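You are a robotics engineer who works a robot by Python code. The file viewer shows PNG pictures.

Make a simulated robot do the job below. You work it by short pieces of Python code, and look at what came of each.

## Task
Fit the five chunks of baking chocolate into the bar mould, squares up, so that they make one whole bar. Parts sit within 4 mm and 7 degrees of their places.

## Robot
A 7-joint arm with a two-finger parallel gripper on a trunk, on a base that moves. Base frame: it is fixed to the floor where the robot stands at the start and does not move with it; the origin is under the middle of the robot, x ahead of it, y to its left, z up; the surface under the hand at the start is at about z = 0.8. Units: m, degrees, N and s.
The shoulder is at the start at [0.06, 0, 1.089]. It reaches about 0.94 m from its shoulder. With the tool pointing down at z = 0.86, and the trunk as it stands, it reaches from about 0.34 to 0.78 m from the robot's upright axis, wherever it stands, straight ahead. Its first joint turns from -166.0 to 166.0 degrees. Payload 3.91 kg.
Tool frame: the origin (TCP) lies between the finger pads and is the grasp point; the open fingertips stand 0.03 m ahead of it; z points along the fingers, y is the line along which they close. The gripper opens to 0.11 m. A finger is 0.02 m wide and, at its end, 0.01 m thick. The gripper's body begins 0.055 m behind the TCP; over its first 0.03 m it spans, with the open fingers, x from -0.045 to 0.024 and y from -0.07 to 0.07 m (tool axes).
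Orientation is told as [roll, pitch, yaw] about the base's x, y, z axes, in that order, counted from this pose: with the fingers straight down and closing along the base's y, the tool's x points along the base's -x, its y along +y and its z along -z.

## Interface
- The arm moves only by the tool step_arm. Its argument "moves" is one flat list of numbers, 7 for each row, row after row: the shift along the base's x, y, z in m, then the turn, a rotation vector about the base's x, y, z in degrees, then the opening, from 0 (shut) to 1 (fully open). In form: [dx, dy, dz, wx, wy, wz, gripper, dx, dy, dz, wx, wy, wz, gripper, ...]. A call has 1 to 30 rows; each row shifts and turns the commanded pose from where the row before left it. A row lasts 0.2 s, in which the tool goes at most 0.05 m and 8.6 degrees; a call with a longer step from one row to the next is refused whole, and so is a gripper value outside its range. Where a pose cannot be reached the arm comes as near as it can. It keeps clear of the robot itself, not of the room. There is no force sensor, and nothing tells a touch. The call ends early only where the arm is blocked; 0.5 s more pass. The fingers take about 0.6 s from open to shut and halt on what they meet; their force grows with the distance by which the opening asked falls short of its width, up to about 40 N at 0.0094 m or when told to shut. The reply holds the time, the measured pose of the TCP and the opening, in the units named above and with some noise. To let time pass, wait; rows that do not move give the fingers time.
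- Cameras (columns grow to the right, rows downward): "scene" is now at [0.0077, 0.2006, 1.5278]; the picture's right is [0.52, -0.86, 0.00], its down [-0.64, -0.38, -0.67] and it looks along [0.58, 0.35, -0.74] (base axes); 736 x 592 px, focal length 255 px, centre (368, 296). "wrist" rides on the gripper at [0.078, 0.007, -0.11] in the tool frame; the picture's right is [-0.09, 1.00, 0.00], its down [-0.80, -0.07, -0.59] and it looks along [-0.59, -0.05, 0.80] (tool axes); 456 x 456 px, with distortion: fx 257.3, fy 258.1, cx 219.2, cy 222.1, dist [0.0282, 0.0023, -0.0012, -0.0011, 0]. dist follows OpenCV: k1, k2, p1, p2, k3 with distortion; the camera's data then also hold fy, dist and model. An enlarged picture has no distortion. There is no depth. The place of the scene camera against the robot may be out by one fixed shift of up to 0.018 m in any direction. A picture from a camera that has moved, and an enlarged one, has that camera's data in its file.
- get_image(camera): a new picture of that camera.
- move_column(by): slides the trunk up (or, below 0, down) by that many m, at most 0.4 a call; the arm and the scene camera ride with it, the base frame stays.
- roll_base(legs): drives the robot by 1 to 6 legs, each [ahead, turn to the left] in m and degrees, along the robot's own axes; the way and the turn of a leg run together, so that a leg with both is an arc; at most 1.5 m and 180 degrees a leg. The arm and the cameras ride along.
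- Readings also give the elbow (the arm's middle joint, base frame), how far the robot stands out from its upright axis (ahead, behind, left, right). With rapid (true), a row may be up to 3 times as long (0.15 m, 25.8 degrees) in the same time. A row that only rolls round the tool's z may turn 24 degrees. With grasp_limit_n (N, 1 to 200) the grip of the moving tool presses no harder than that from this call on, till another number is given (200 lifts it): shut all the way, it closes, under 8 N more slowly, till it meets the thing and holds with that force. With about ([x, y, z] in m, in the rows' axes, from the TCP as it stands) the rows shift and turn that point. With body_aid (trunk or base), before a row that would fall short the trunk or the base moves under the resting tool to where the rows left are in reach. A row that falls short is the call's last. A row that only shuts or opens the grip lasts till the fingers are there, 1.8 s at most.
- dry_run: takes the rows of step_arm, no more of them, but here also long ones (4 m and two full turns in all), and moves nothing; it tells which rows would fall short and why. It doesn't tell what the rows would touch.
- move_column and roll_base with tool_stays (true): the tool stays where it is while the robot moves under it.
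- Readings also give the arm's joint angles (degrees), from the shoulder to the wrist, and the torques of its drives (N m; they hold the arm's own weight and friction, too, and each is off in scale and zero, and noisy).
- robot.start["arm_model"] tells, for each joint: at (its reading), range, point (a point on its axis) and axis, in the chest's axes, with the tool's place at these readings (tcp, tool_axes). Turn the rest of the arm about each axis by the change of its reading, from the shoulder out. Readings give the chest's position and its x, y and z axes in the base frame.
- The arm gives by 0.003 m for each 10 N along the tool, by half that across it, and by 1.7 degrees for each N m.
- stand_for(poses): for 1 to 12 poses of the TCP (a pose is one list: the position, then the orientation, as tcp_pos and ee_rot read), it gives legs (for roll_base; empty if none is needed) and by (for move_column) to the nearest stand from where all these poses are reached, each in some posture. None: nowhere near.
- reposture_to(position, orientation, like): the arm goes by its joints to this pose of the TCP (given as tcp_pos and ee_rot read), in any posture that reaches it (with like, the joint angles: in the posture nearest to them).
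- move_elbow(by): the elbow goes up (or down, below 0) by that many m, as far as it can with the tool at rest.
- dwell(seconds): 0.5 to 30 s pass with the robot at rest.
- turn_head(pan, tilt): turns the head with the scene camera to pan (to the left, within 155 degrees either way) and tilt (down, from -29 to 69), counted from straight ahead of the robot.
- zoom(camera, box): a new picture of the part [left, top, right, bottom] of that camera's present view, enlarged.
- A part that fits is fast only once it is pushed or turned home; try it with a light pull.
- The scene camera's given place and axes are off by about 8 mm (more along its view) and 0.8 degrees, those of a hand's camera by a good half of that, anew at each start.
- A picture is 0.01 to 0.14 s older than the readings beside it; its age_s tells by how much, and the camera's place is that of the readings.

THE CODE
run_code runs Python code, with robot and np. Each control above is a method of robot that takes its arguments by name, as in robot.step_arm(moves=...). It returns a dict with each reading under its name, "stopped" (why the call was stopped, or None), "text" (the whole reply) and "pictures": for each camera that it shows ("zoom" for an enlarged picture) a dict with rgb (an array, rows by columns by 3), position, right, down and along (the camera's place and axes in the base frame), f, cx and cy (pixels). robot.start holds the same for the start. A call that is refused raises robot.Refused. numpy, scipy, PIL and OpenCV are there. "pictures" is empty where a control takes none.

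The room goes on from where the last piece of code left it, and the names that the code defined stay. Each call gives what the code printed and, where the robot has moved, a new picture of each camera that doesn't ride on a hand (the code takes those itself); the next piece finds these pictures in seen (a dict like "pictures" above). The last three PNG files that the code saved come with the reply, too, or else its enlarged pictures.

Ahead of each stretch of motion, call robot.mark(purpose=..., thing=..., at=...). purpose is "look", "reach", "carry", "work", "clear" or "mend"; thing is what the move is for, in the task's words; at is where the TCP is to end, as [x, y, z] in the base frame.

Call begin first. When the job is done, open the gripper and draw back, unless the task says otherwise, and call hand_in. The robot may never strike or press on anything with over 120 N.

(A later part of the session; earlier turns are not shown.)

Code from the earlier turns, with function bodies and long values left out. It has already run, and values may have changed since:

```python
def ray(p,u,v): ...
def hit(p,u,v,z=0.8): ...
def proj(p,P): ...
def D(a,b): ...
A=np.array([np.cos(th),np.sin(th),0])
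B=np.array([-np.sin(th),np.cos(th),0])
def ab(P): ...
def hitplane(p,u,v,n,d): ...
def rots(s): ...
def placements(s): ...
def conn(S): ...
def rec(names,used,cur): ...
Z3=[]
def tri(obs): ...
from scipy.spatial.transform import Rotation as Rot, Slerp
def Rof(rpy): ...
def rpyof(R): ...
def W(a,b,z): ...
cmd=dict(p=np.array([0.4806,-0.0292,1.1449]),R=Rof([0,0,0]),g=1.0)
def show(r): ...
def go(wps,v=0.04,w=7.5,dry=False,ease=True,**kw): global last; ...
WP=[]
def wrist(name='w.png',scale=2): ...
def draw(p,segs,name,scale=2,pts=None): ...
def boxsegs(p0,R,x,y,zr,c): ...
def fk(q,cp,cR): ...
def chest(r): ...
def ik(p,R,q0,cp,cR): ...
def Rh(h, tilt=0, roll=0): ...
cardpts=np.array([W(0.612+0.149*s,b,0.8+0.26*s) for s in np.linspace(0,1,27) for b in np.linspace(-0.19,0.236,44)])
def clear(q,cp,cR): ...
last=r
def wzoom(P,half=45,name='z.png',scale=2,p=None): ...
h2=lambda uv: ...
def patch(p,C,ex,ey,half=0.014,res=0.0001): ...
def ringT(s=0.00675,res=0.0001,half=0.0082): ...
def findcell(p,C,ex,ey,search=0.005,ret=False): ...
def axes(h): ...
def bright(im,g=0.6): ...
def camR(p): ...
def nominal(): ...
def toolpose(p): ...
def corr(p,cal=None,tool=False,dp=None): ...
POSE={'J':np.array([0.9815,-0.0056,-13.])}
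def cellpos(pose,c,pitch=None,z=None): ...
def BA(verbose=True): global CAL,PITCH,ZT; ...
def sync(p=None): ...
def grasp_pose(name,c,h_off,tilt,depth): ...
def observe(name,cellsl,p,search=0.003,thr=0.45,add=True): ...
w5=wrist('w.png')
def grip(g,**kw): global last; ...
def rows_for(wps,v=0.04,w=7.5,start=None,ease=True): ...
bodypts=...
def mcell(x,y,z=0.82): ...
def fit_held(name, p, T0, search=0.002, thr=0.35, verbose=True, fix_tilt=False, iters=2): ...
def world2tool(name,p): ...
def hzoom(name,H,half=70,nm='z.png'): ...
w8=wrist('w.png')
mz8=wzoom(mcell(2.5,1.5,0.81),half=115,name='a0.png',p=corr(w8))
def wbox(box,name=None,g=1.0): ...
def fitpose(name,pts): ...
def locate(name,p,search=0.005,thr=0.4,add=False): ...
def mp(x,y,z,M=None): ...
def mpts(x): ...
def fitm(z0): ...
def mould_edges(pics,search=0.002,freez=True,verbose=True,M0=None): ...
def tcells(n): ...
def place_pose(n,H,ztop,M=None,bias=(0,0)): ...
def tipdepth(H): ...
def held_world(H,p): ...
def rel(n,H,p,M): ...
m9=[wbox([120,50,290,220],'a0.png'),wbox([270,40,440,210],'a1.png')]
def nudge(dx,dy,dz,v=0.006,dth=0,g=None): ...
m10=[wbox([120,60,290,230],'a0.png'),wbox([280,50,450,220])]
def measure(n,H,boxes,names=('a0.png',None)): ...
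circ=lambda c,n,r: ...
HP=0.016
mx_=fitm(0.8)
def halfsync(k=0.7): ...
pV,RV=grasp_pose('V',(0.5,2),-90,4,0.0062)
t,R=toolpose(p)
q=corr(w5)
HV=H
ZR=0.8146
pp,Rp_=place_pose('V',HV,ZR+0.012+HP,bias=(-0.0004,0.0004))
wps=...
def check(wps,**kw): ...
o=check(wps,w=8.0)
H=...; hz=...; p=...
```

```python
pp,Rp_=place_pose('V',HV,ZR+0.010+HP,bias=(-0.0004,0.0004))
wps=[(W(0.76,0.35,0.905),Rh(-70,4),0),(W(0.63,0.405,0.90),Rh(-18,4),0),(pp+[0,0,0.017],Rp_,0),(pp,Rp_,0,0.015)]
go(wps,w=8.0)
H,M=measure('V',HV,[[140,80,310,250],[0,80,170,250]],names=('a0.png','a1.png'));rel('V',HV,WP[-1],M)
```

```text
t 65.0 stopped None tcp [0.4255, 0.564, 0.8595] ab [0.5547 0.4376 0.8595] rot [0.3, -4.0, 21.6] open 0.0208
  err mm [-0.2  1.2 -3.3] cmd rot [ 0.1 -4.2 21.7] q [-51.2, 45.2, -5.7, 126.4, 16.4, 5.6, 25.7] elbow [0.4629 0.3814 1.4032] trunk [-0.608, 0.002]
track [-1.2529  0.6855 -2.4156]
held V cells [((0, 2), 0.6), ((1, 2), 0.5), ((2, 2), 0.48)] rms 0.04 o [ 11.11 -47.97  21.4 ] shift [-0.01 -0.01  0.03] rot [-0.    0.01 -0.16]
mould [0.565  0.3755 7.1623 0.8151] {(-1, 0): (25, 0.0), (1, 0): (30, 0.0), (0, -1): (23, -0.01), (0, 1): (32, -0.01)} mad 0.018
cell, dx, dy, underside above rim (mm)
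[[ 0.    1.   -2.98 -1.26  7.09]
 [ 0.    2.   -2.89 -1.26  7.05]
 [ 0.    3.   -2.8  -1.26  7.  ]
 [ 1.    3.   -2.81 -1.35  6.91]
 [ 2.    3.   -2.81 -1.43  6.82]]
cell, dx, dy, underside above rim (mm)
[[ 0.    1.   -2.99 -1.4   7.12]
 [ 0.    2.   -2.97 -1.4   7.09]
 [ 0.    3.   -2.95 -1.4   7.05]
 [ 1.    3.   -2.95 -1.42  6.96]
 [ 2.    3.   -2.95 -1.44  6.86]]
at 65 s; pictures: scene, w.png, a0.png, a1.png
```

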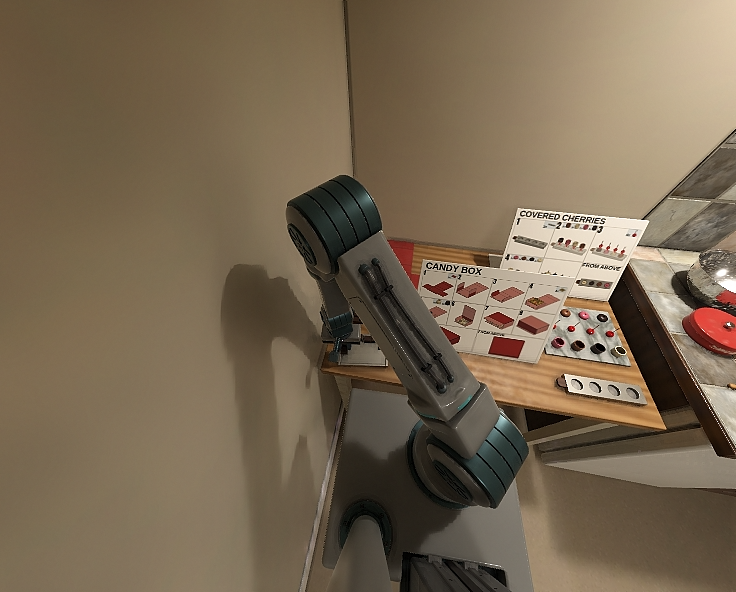

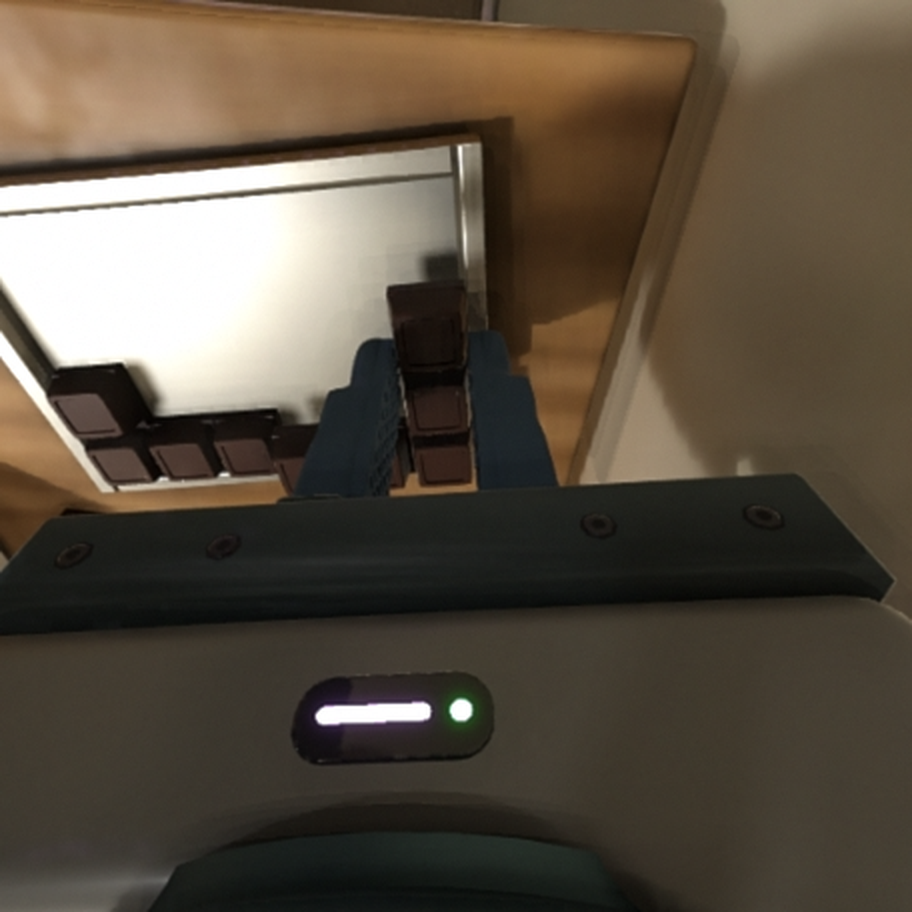

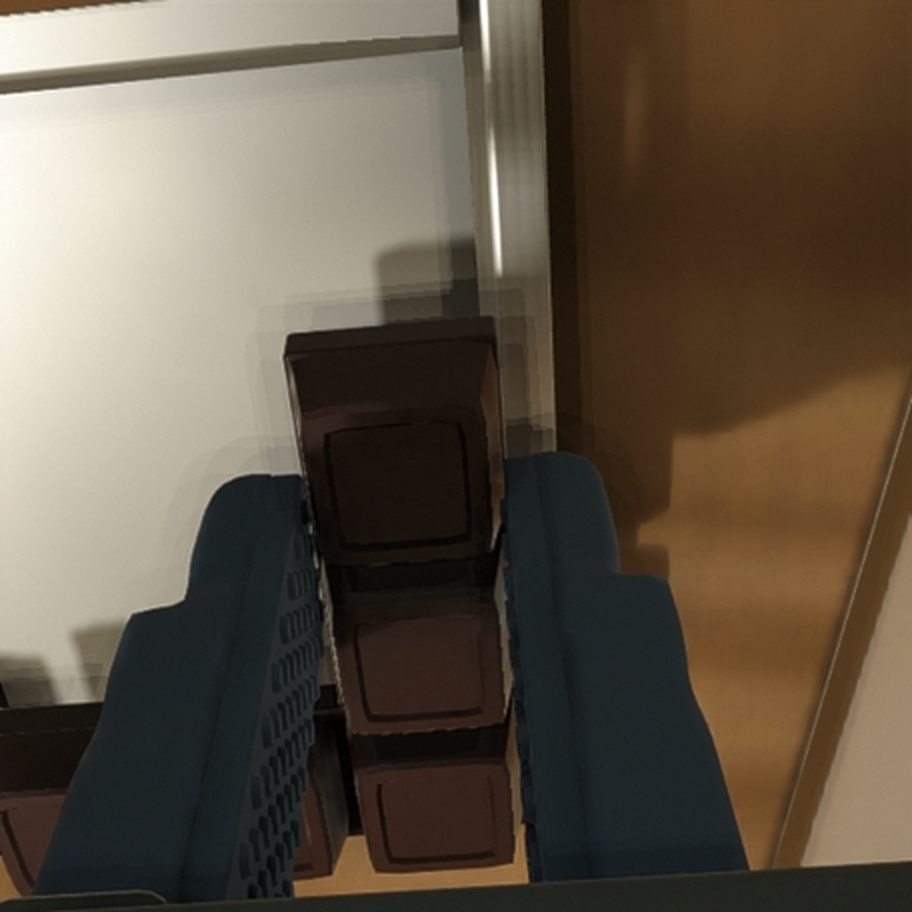

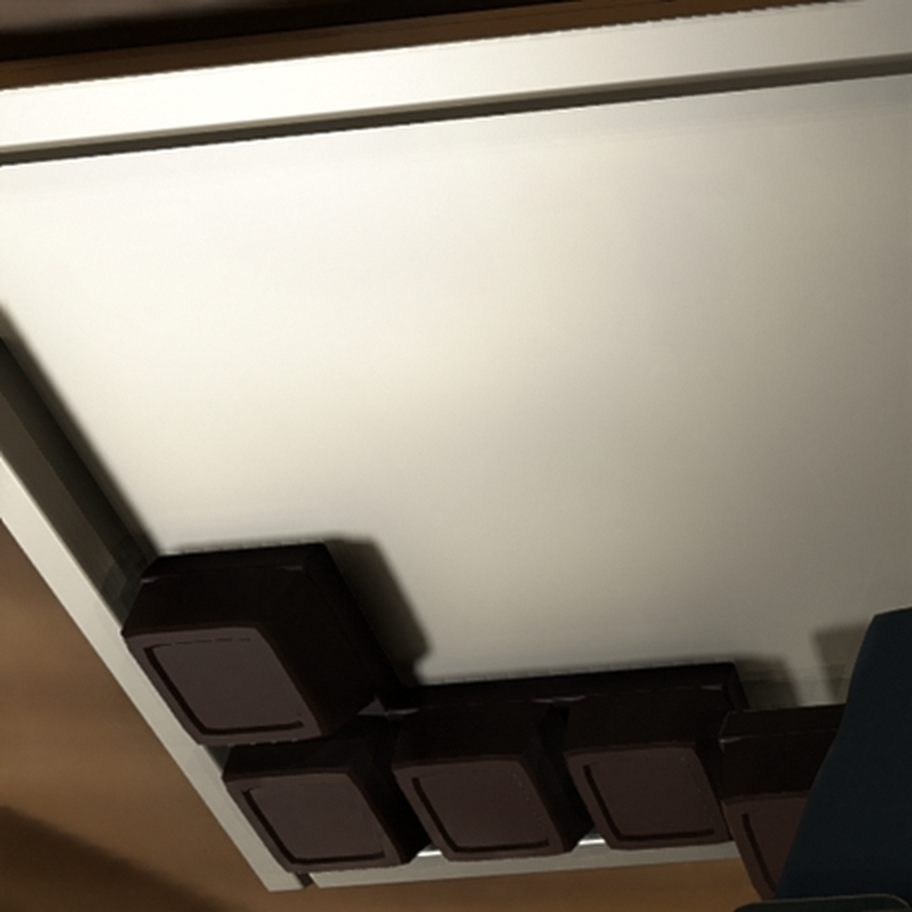

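```python
nudge(2.5,1.7,-6.5,v=0.005)
H,M=measure('V',HV,[[140,60,310,230],[0,85,170,255]],names=('a0.png',None))
```

```text
t 65.8 stopped None tcp [0.4284, 0.5618, 0.856] ab [0.5569 0.4347 0.856 ] rot [0.3, -4.0, 21.6] open 0.0208
  err mm [ 0.2  0.7 -0.3] cmd rot [ 0.1 -4.2 21.7] q [-50.3, 46.0, -5.3, 126.1, 16.2, 5.0, 25.3] elbow [0.4682 0.385  1.3982] trunk [-0.608, 0.002]
track [-0.9311  0.9755 -1.8681]
held V cells [((0, 2), 0.61), ((1, 2), 0.49), ((2, 2), 0.48)] rms 0.03 o [ 11.12 -47.97  21.42] shift [ 0.01 -0.02  0.05] rot [-0.   -0.   -0.16]
mould [0.5639 0.3758 7.2152 0.8145] {(-1, 0): (25, 0.0), (1, 0): (28, 0.0), (0, -1): (25, -0.03), (0, 1): (32, -0.01)} mad 0.048
cell, dx, dy, underside above rim (mm)
[[ 0.    1.   -0.18  1.92  1.74]
 [ 0.    2.   -0.07  1.92  1.66]
 [ 0.    3.    0.04  1.92  1.58]
 [ 1.    3.    0.04  1.81  1.49]
 [ 2.    3.    0.04  1.69  1.41]]
at 66 s; pictures: scene, w.png, a0.png
```

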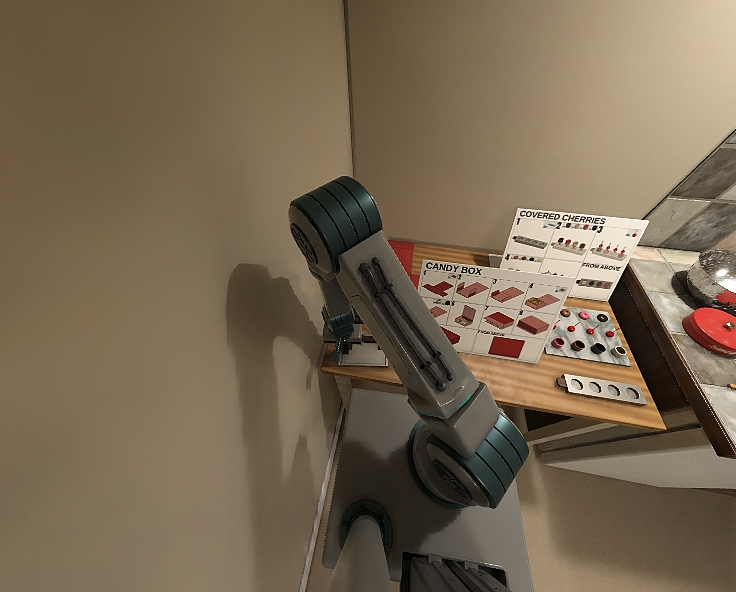

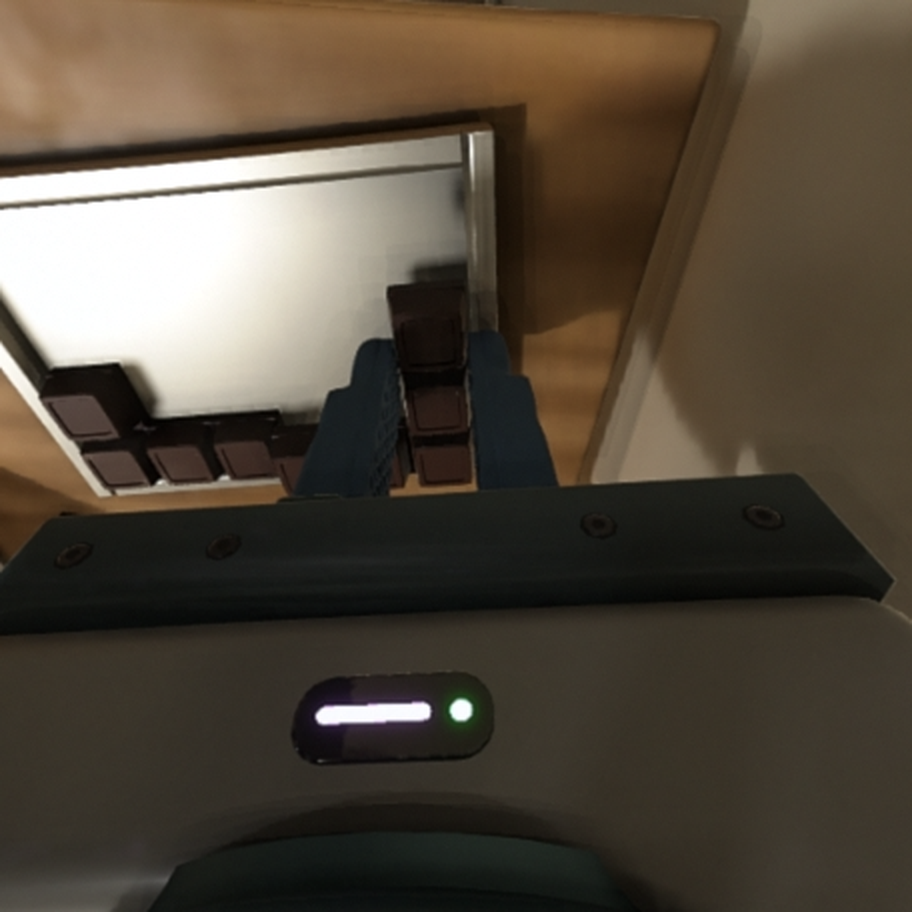

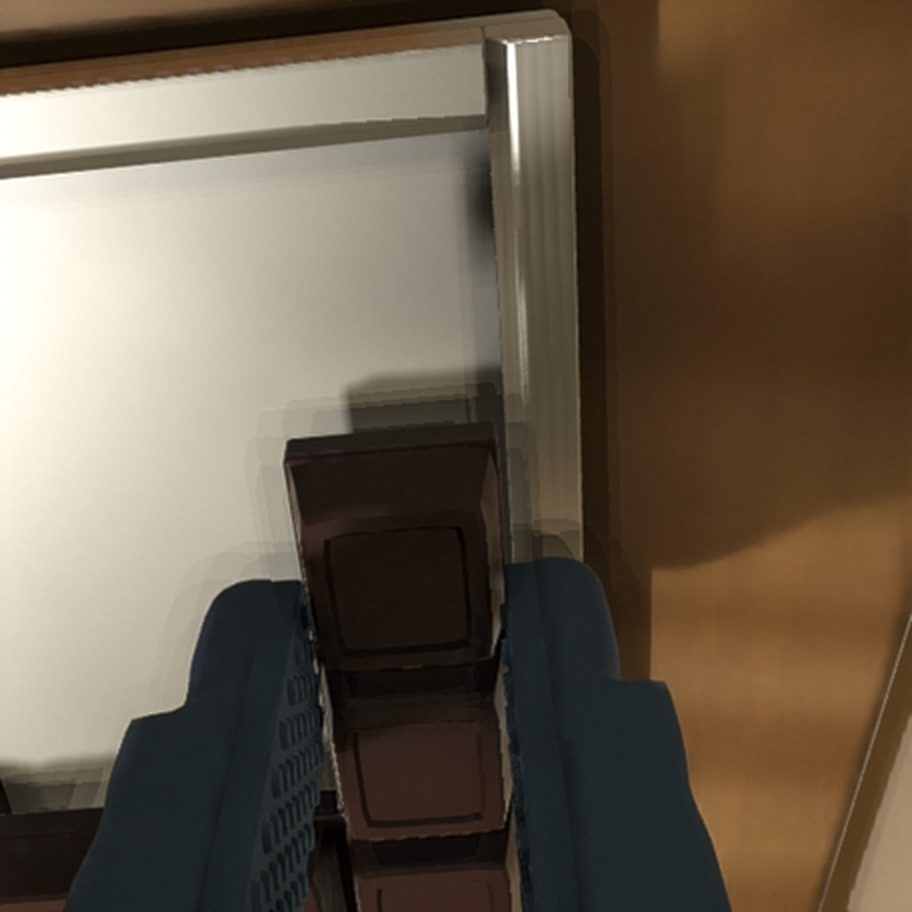

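```python
nudge(-0.3,-1.3,-7.8,v=0.004)
H,M=measure('V',HV,[[140,60,310,230],[0,85,170,255]],names=('a0.png','a1.png'))
```

```text
t 66.7 stopped None tcp [0.4266, 0.5612, 0.8468] ab [0.555  0.4346 0.8468] rot [0.3, -4.0, 21.6] open 0.0208
  err mm [-0.3  0.3 -1.7] cmd rot [ 0.1 -4.2 21.7] q [-50.0, 47.4, -4.8, 125.9, 16.3, 3.8, 25.3] elbow [0.4736 0.3836 1.3945] trunk [-0.608, 0.002]
track [-1.1114  0.6244 -1.3031]
held V cells [((0, 2), 0.61), ((1, 2), 0.5), ((2, 2), 0.5)] rms 0.035 o [ 11.08 -47.97  21.42] shift [-0.03 -0.02  0.05] rot [-0.    0.   -0.13]
mould [0.5645 0.3759 7.3162 0.8146] {(-1, 0): (21, 0.01), (0, -1): (18, 0.0)} mad 0.008
cell, dx, dy, underside above rim (mm)
[[ 0.    1.   -0.2  -0.14 -5.63]
 [ 0.    2.   -0.09 -0.14 -5.7 ]
 [ 0.    3.    0.02 -0.14 -5.77]
 [ 1.    3.    0.02 -0.25 -5.81]
 [ 2.    3.    0.02 -0.36 -5.86]]
at 67 s; pictures: scene, w.png, a0.png, a1.png
```

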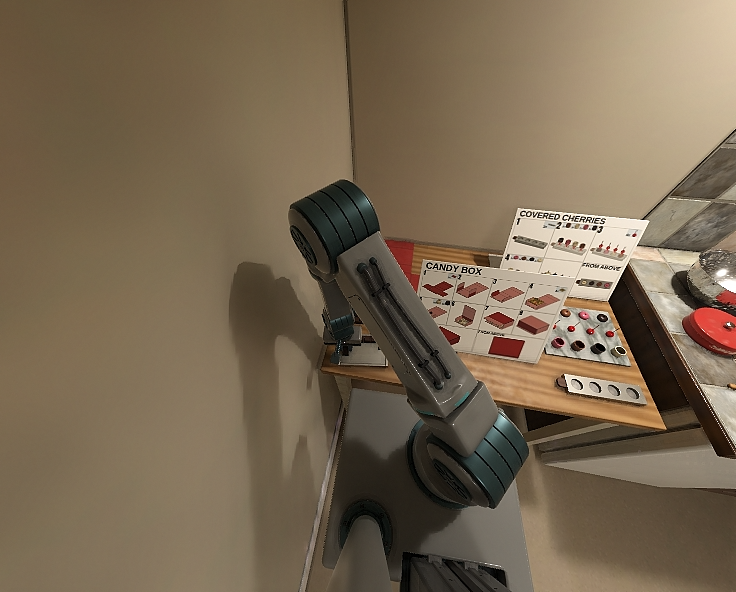

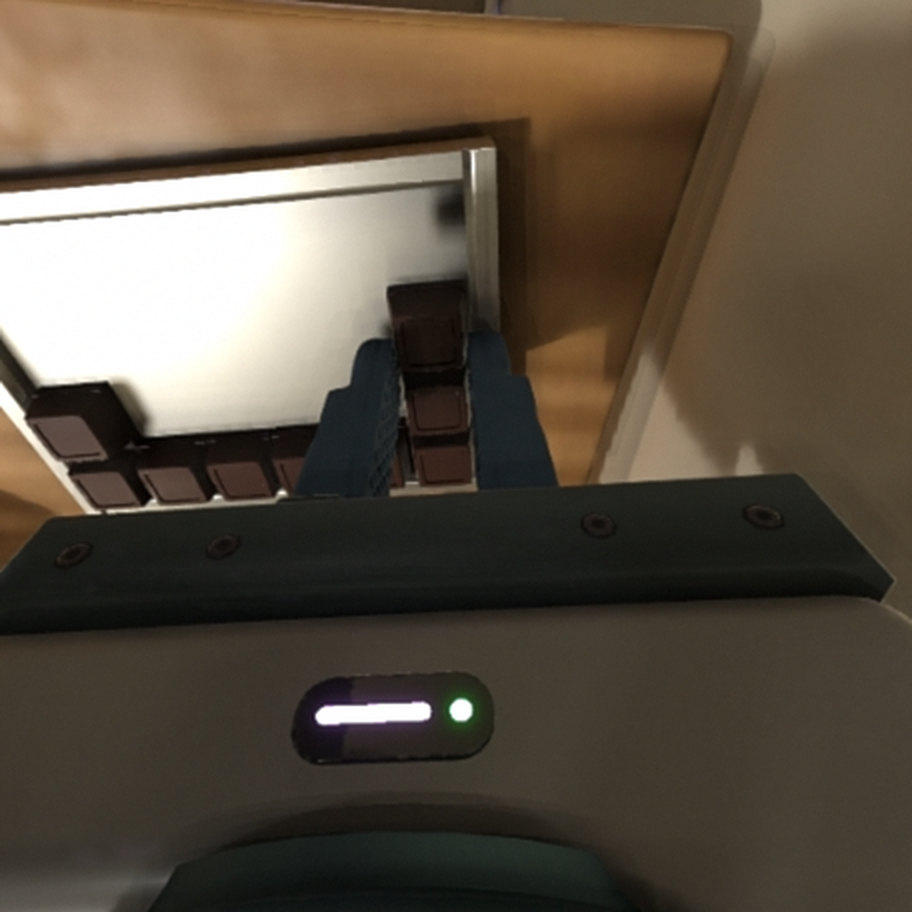

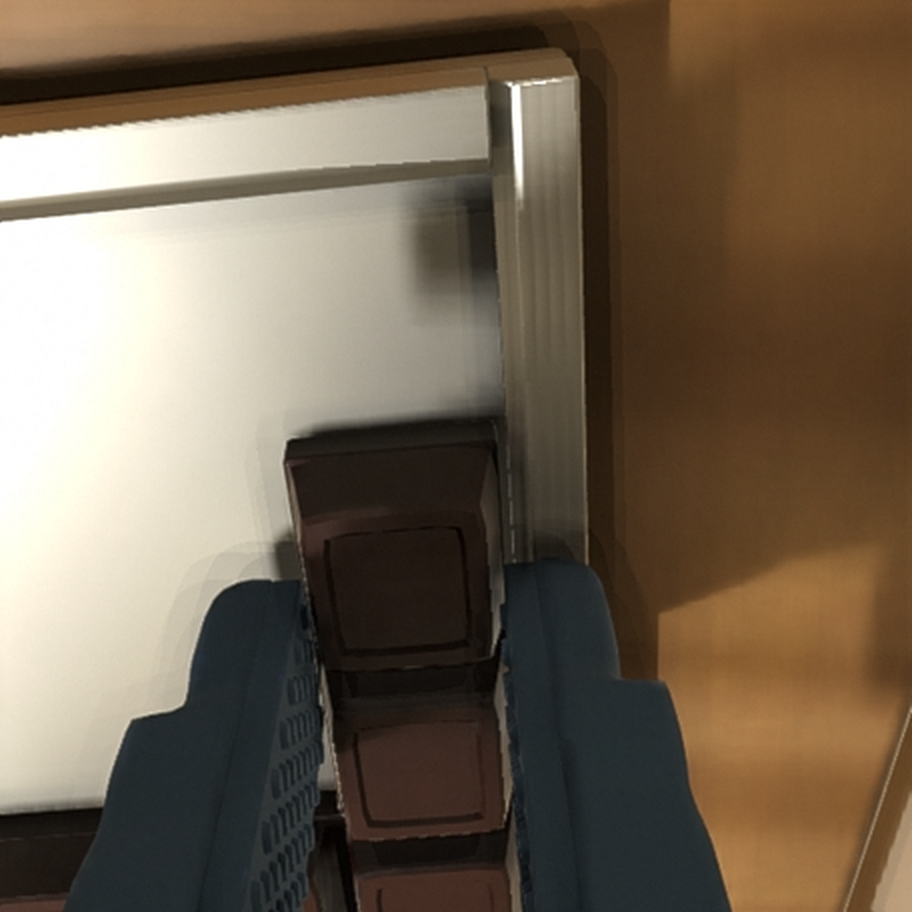

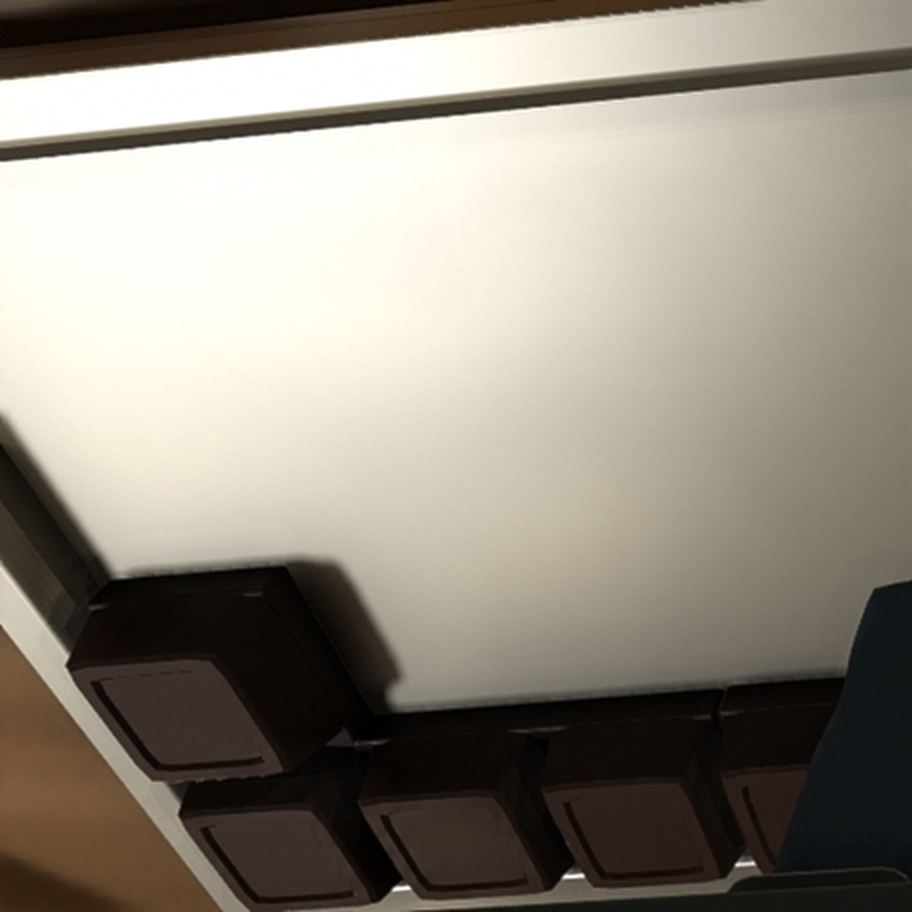

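```python
robot.mark(purpose='clear',thing='V-shaped chunk of chocolate',at=(cmd['p']+[0,0,0.035]).tolist())
grip(0.30)
H,M=measure('V',(HV[0]+[0,0,0.002],HV[1]),[[140,60,310,230],[0,85,170,255]],names=('a0.png','a1.png'))
pF,RF=grasp_pose('F',(2.04,1),90,0,0.006)
wps=[(cmd['p']+[0,0,0.035],Rh(9,4),0.3,0.02),(W(0.66,0.415,0.90),Rh(45,2),0.35),(pF+[0,0,0.04],RF,0.4),(pF+[0,0,0.028],RF,0.4,0.02)]
o=check(wps,w=8.3)
```

```text
t 67.3 stopped None tcp [0.4266, 0.5614, 0.8468] ab [0.5551 0.4348 0.8468] rot [0.3, -4.0, 21.6] open 0.0328
  err mm [-0.3  0.5 -1.7] cmd rot [ 0.1 -4.2 21.7] q [-50.0, 47.4, -4.7, 125.8, 16.3, 3.8, 25.3] elbow [0.4736 0.3836 1.3945] trunk [-0.608, 0.002]
track [-1.1506  0.7884 -1.2181]
held V cells [((1, 2), 0.38), ((2, 2), 0.42), ((2, 1), 0.41)] rms 1.88 o [  0.44 -50.63  36.06] shift [-10.68  -2.68  12.7 ] rot [ 0.28 -2.49  2.08]
mould [0.5647 0.3758 7.3575 0.8146] {(-1, 0): (20, -0.0), (0, -1): (23, -0.0)} mad 0.018
cell, dx, dy, underside above rim (mm)
[[  0.     1.     2.27   9.53 -19.24]
 [  0.     2.     1.48   9.5  -18.26]
 [  0.     3.     0.7    9.47 -17.28]
 [  1.     3.     0.68  10.26 -17.45]
 [  2.     3.     0.67  11.06 -17.61]]
min forearm,wrist,body,wall [0.164 0.172 0.071 0.01 ] max elbow b 0.382 ikerr 0.0 end q [-17.  57.  12.  91. -19.  35. -46.]
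13 every row is in reach
at 67 s; pictures: scene, w.png, a0.png, a1.png
```

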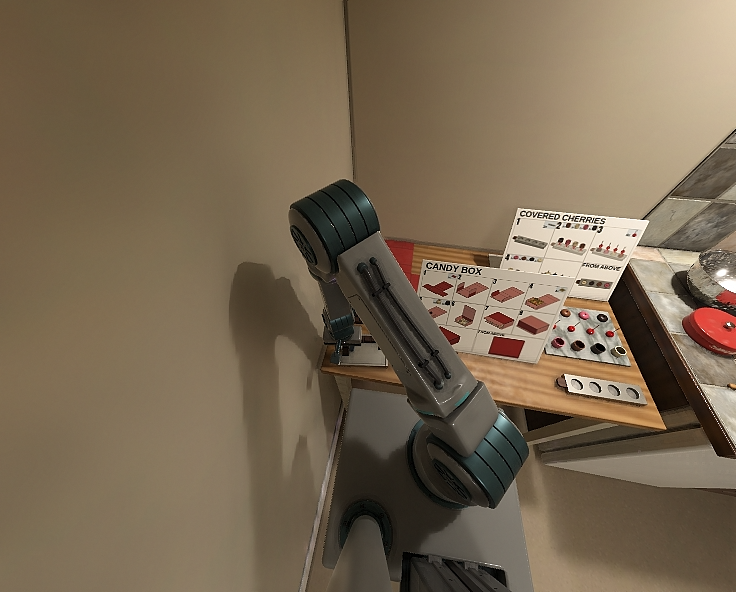

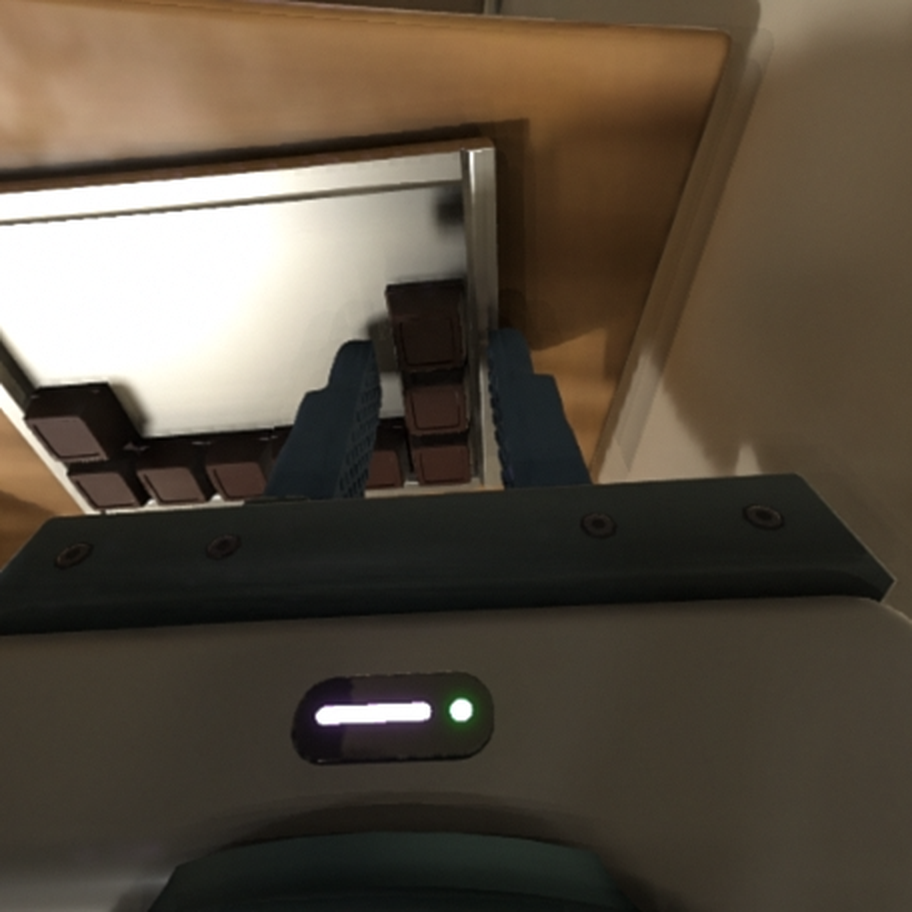

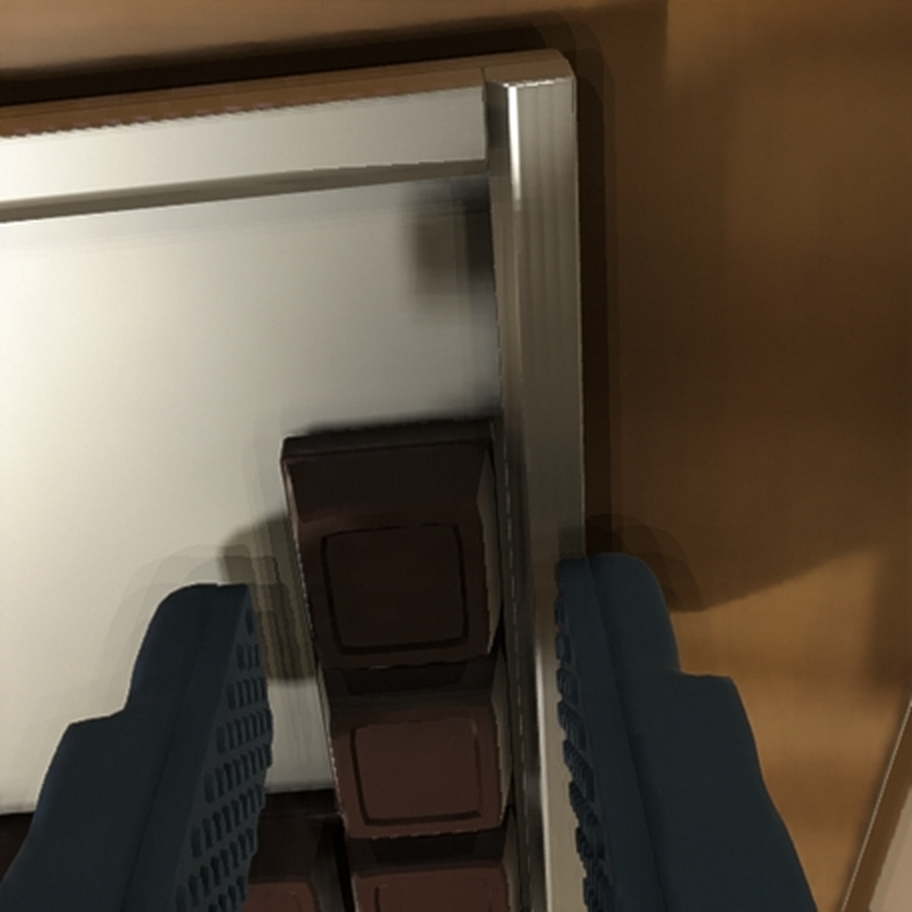

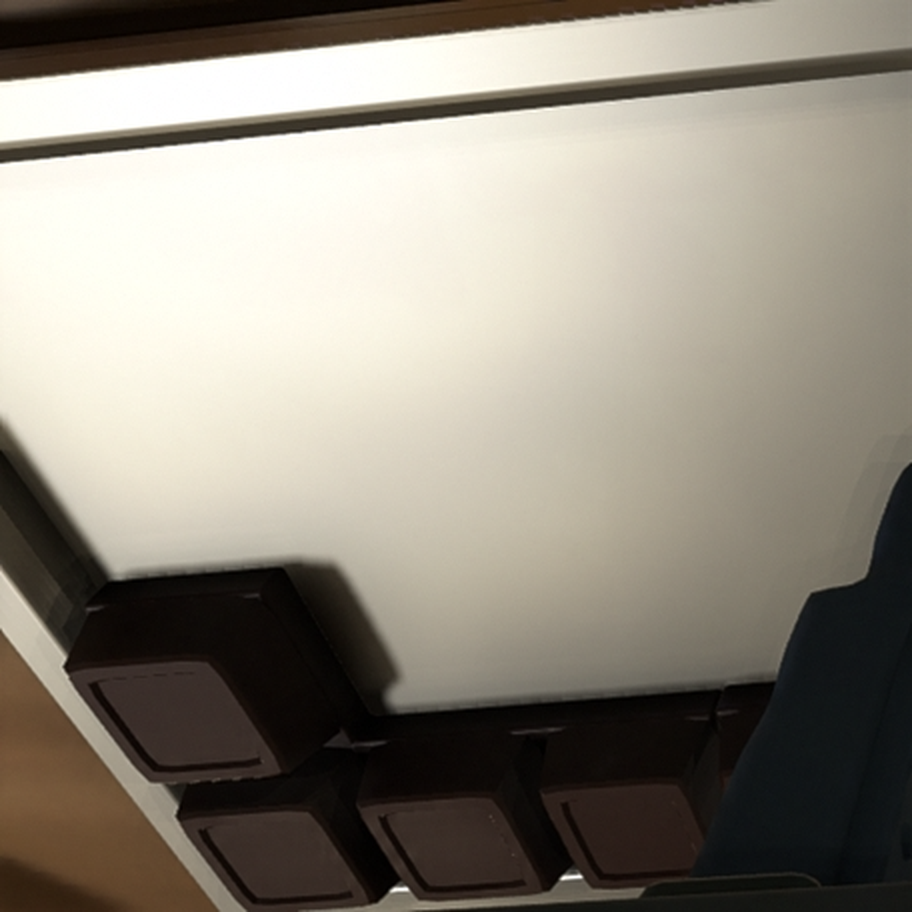

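```python
hz=hzoom('V',HV,nm=None);H=fit_held('V',hz,HV,search=0.0012,thr=0.42,fix_tilt=True);rel('V',H,WP[-1],M)
robot.mark(purpose='reach',thing='F-shaped chunk of chocolate',at=pF.tolist())
go(wps,w=8.3)
p=wrist('w.png');t,R=toolpose(p);print('track',(t-cmd['p'])*1e3)
fz=wzoom(cellpos(POSE['F'],(1,1)),half=85,p=corr(p))
ob=locate('F',fz,search=0.005)
```

```text
held V cells [((0, 2), 0.63), ((1, 2), 0.51), ((2, 2), 0.51)] rms 0.115 o [ 11.37 -48.28  21.34] shift [ 0.26 -0.32 -0.02] rot [ 0.    0.05 -0.11]
cell, dx, dy, underside above rim (mm)
[[ 0.    1.   -0.15 -0.55 -5.51]
 [ 0.    2.   -0.02 -0.55 -5.6 ]
 [ 0.    3.    0.1  -0.55 -5.69]
 [ 1.    3.    0.1  -0.67 -5.75]
 [ 2.    3.    0.1  -0.8  -5.81]]
t 70.5 stopped None tcp [0.6453, 0.5921, 0.8671] ab [0.7744 0.409  0.8671] rot [0.2, 0.1, 101.5] open 0.044
  err mm [-1.8 -1.1 -1. ] cmd rot [  0.    0.  101.7] q [-16.6, 57.0, 13.8, 90.7, -20.4, 34.9, -44.1] elbow [0.6031 0.2641 1.3394] trunk [-0.608, 0.002]
track [-0.9805 -0.9402 -1.1459]
F [ 0.7549  0.4588 -4.1188] 5 res mm [0.43 0.13 0.06 0.24 0.26]
at 71 s; pictures: scene, w.png, z.png
```

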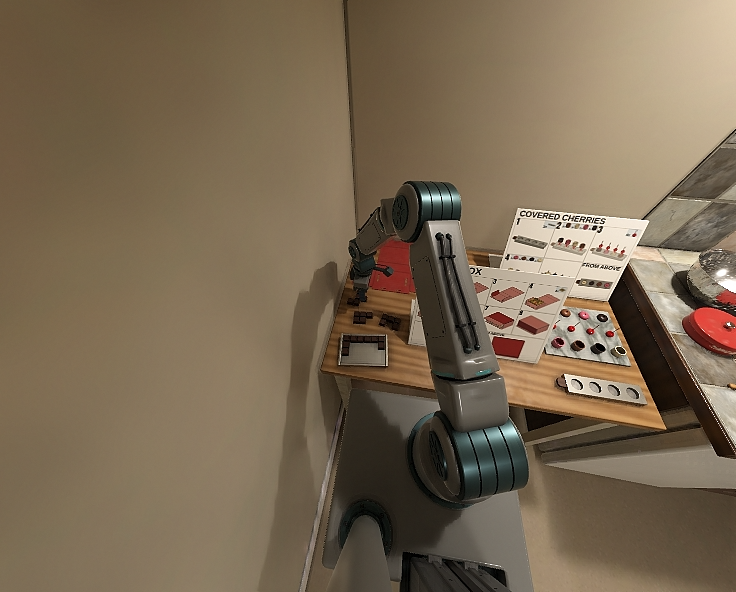

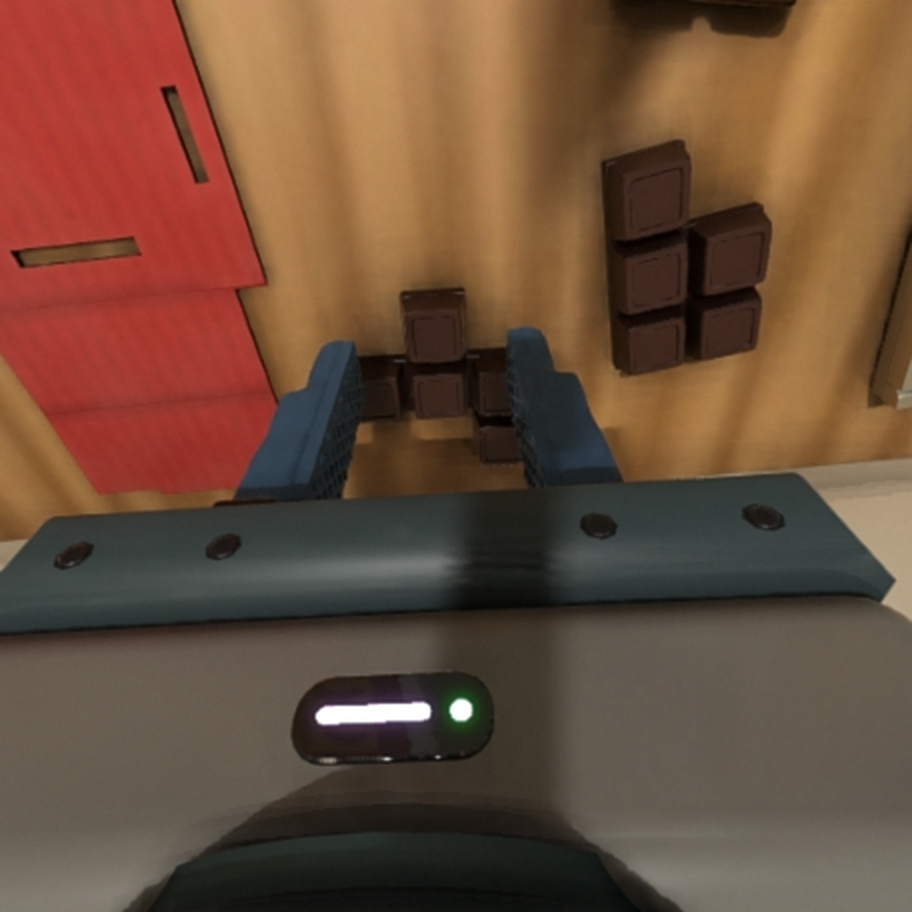

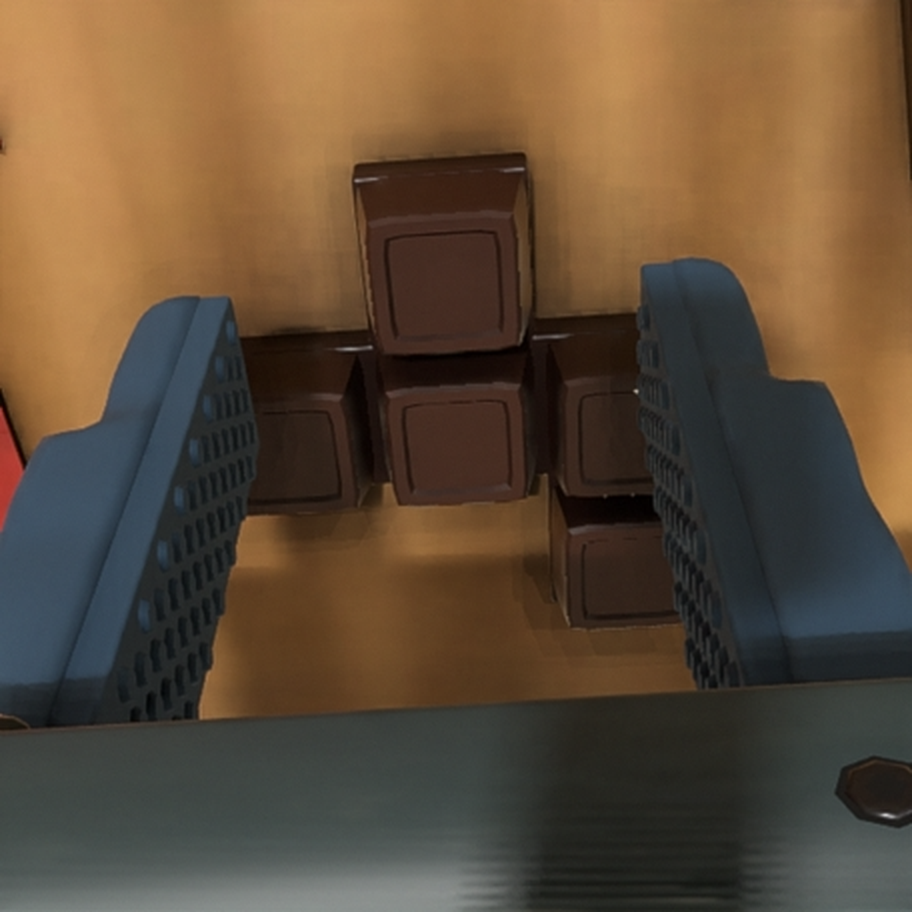

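```python
pz=wzoom(cellpos(POSE['P'],(0.8,0.6)),half=66,p=corr(p),name=None);obP=locate('P',pz,search=0.004)
halfsync(0.6)
pF,RF=grasp_pose('F',(2.04,1),90,0,0.006)
go([(pF,RF,0.32)],v=0.012)
grip(0.0,grasp_limit_n=18)
p=wrist('w.png');t,R=toolpose(p);print('track',(t-cmd['p'])*1e3)
H=world2tool('F',p);hz=hzoom('F',H,half=80);HF=fit_held('F',hz,H,search=0.003,thr=0.45,fix_tilt=True);print(tipdepth(HF));hzF=hz
```

```text
P [0.6764 0.4213 6.2653] 5 res mm [0.16 0.11 0.3  0.25 0.12]
t 72.0 stopped None tcp [0.6468, 0.592, 0.839] ab [0.7759 0.4085 0.839 ] rot [0.4, 0.2, 100.4] open 0.0356
  err mm [ 0.5  0.4 -1.1] cmd rot [  0.    0.  100.6] q [-17.4, 60.3, 12.7, 89.3, -20.5, 33.0, -42.7] elbow [0.6062 0.2727 1.3209] trunk [-0.608, 0.002]
t 73.3 stopped None tcp [0.6455, 0.5925, 0.8396] ab [0.7747 0.4093 0.8396] rot [-0.1, 0.1, 100.4] open 0.0199
  err mm [-0.8  0.9 -0.5] cmd rot [  0.    0.  100.6] q [-17.6, 60.0, 12.5, 89.8, -20.7, 32.5, -42.5] elbow [0.6055 0.2696 1.3197] trunk [-0.608, 0.002]
track [-1.1431  1.9132  0.383 ]
held F cells [((1, 1), 0.6), ((2, 1), 0.6)] rms 0.005 o [-48.49  23.82  23.47] shift [-1.69  0.37 -0.84] rot [ 0.   -0.   -0.47]
[6.43, 6.49, 6.42, 6.48]
at 73 s; pictures: scene, w.png, z.png
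```

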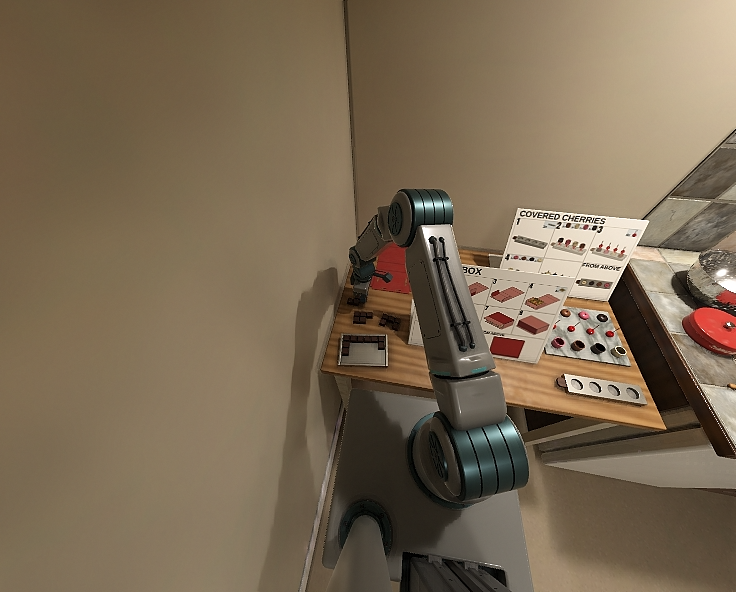

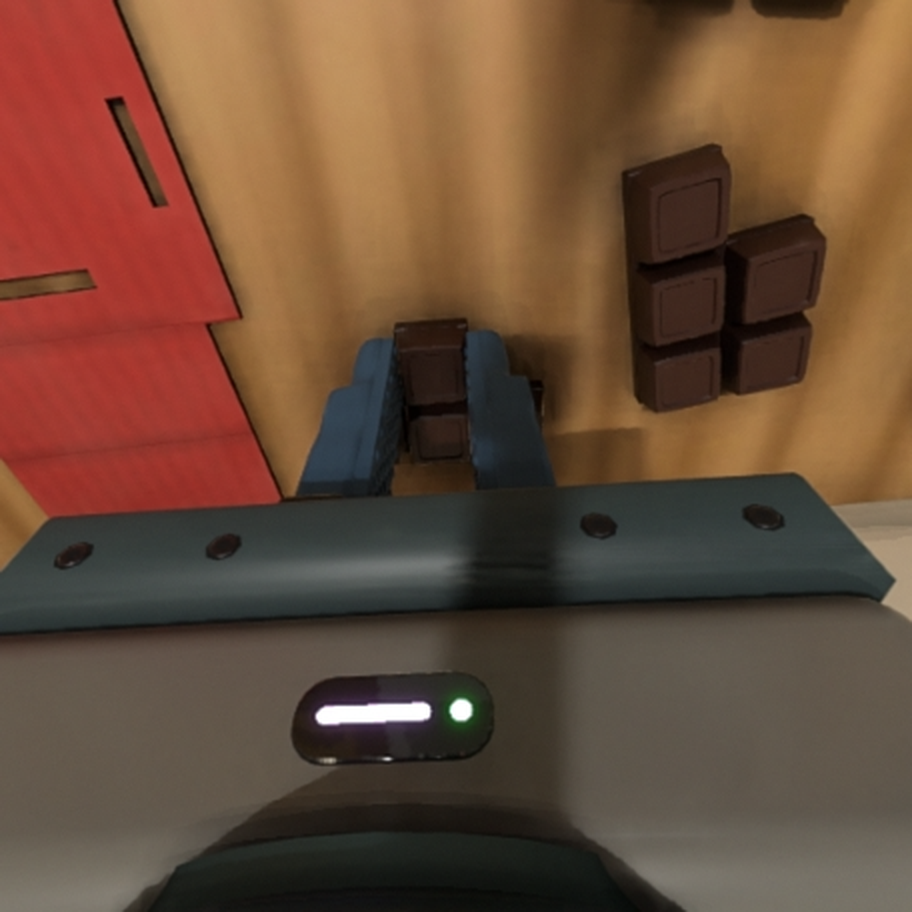

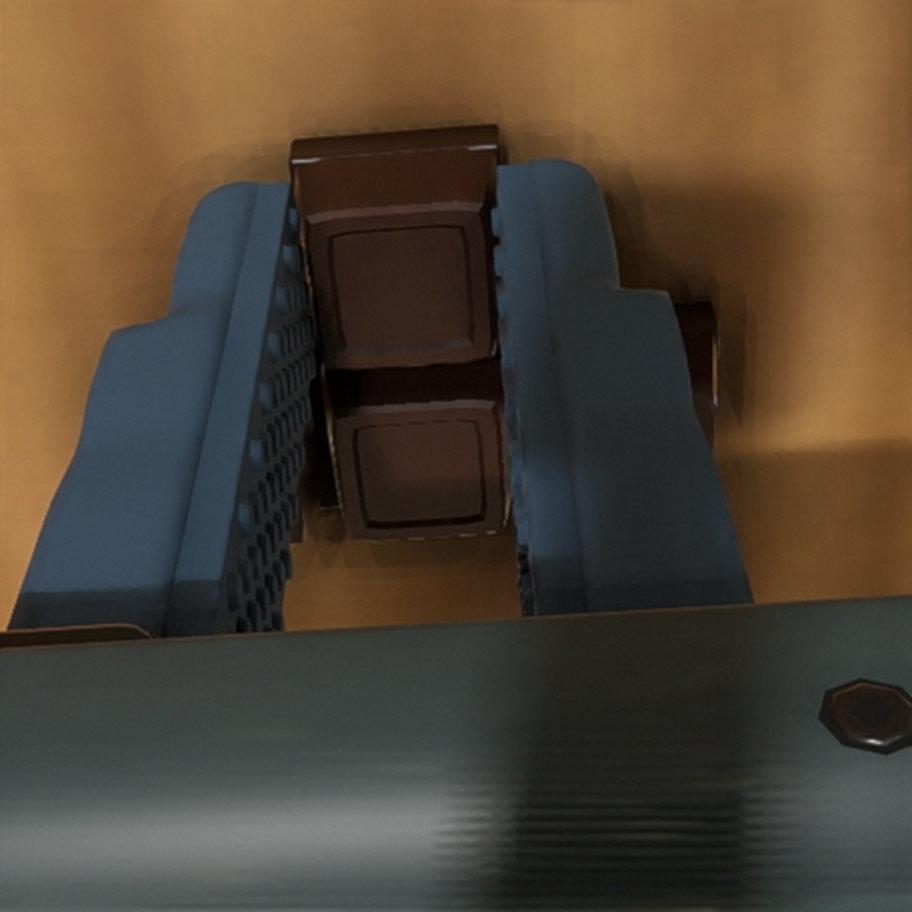

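```python
MP=np.array([0.5643,0.3763,7.27])
pp,Rp_=place_pose('F',HF,ZR+0.012+HP,bias=(-0.0003,-0.0003));print(ab(pp),rpyof(Rp_))
wps=[(cmd['p']+[0,0,0.035]-A*0.003,RF,0,0.02),((cmd['p']+pp)/2*[1,1,0]+[0,0,0.90],Rh(92,0),0),(pp+[0,0,0.018],Rp_,0),(pp,Rp_,0,0.015)]
o=check(wps)
robot.mark(purpose='carry',thing='F-shaped chunk of chocolate',at=place_pose('F',HF,0.823)[0].tolist())
go(wps)
def measure(n,H,boxes,names=('a0.png',None),thr=0.44,search=0.0015,fix=True):
    p=wrist('w.png');t,R=toolpose(p);print('track',(t-cmd['p'])*1e3)
    hz=hzoom(n,H,half=80,nm=None);Hn=fit_held(n,hz,H,fix_tilt=fix,thr=thr,search=search)
    global MS
    MS=[wbox(b,nm) for b,nm in zip(boxes,list(names)+[None]*3)]
    M=mould_edges(MS);rel(n,Hn,p,M);return Hn,M
H,M=measure('F',HF,[[30,0,250,220],[210,0,430,220]],names=('a0.png','a1.png'))
```

```text
[0.5506 0.3866 0.8661] [ -0.1101   0.0334 112.2282]
min forearm,wrist,body,wall [0.156 0.167 0.065 0.062] max elbow b 0.328 ikerr 0.0 end q [-36.  43.   4. 131. -25.   6. -32.]
11 every row is in reach
t 75.9 stopped None tcp [0.433, 0.5153, 0.8662] ab [0.5496 0.3886 0.8662] rot [0.3, 0.0, 112.0] open 0.0198
  err mm [-1.5  1.7  0.1] cmd rot [ -0.1   0.  112.2] q [-35.6, 43.2, 4.6, 131.0, -26.4, 6.7, -30.3] elbow [0.506  0.3255 1.4163] trunk [-0.608, 0.002]
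track [-2.4499  1.4855 -0.1835]
held F cells [((1, 1), 0.58), ((2, 1), 0.53)] rms 0.0 o [-48.49  23.8   23.43] shift [ 0.   -0.03 -0.04] rot [ 0.   0.  -0.1]
mould [0.5638 0.3762 7.2813 0.8156] {(0, 1): (61, -0.01), (0, -1): (64, -0.0)} mad 0.05
cell, dx, dy, underside above rim (mm)
[[ 1.    2.   -2.41 -1.5  10.73]
 [ 1.    1.   -2.59 -1.49 10.86]
 [ 2.    1.   -2.59 -1.67 10.82]
 [ 0.    0.   -2.77 -1.31 11.04]
 [ 1.    0.   -2.77 -1.49 11.  ]]
at 76 s; pictures: scene, w.png, a0.png, a1.png
```

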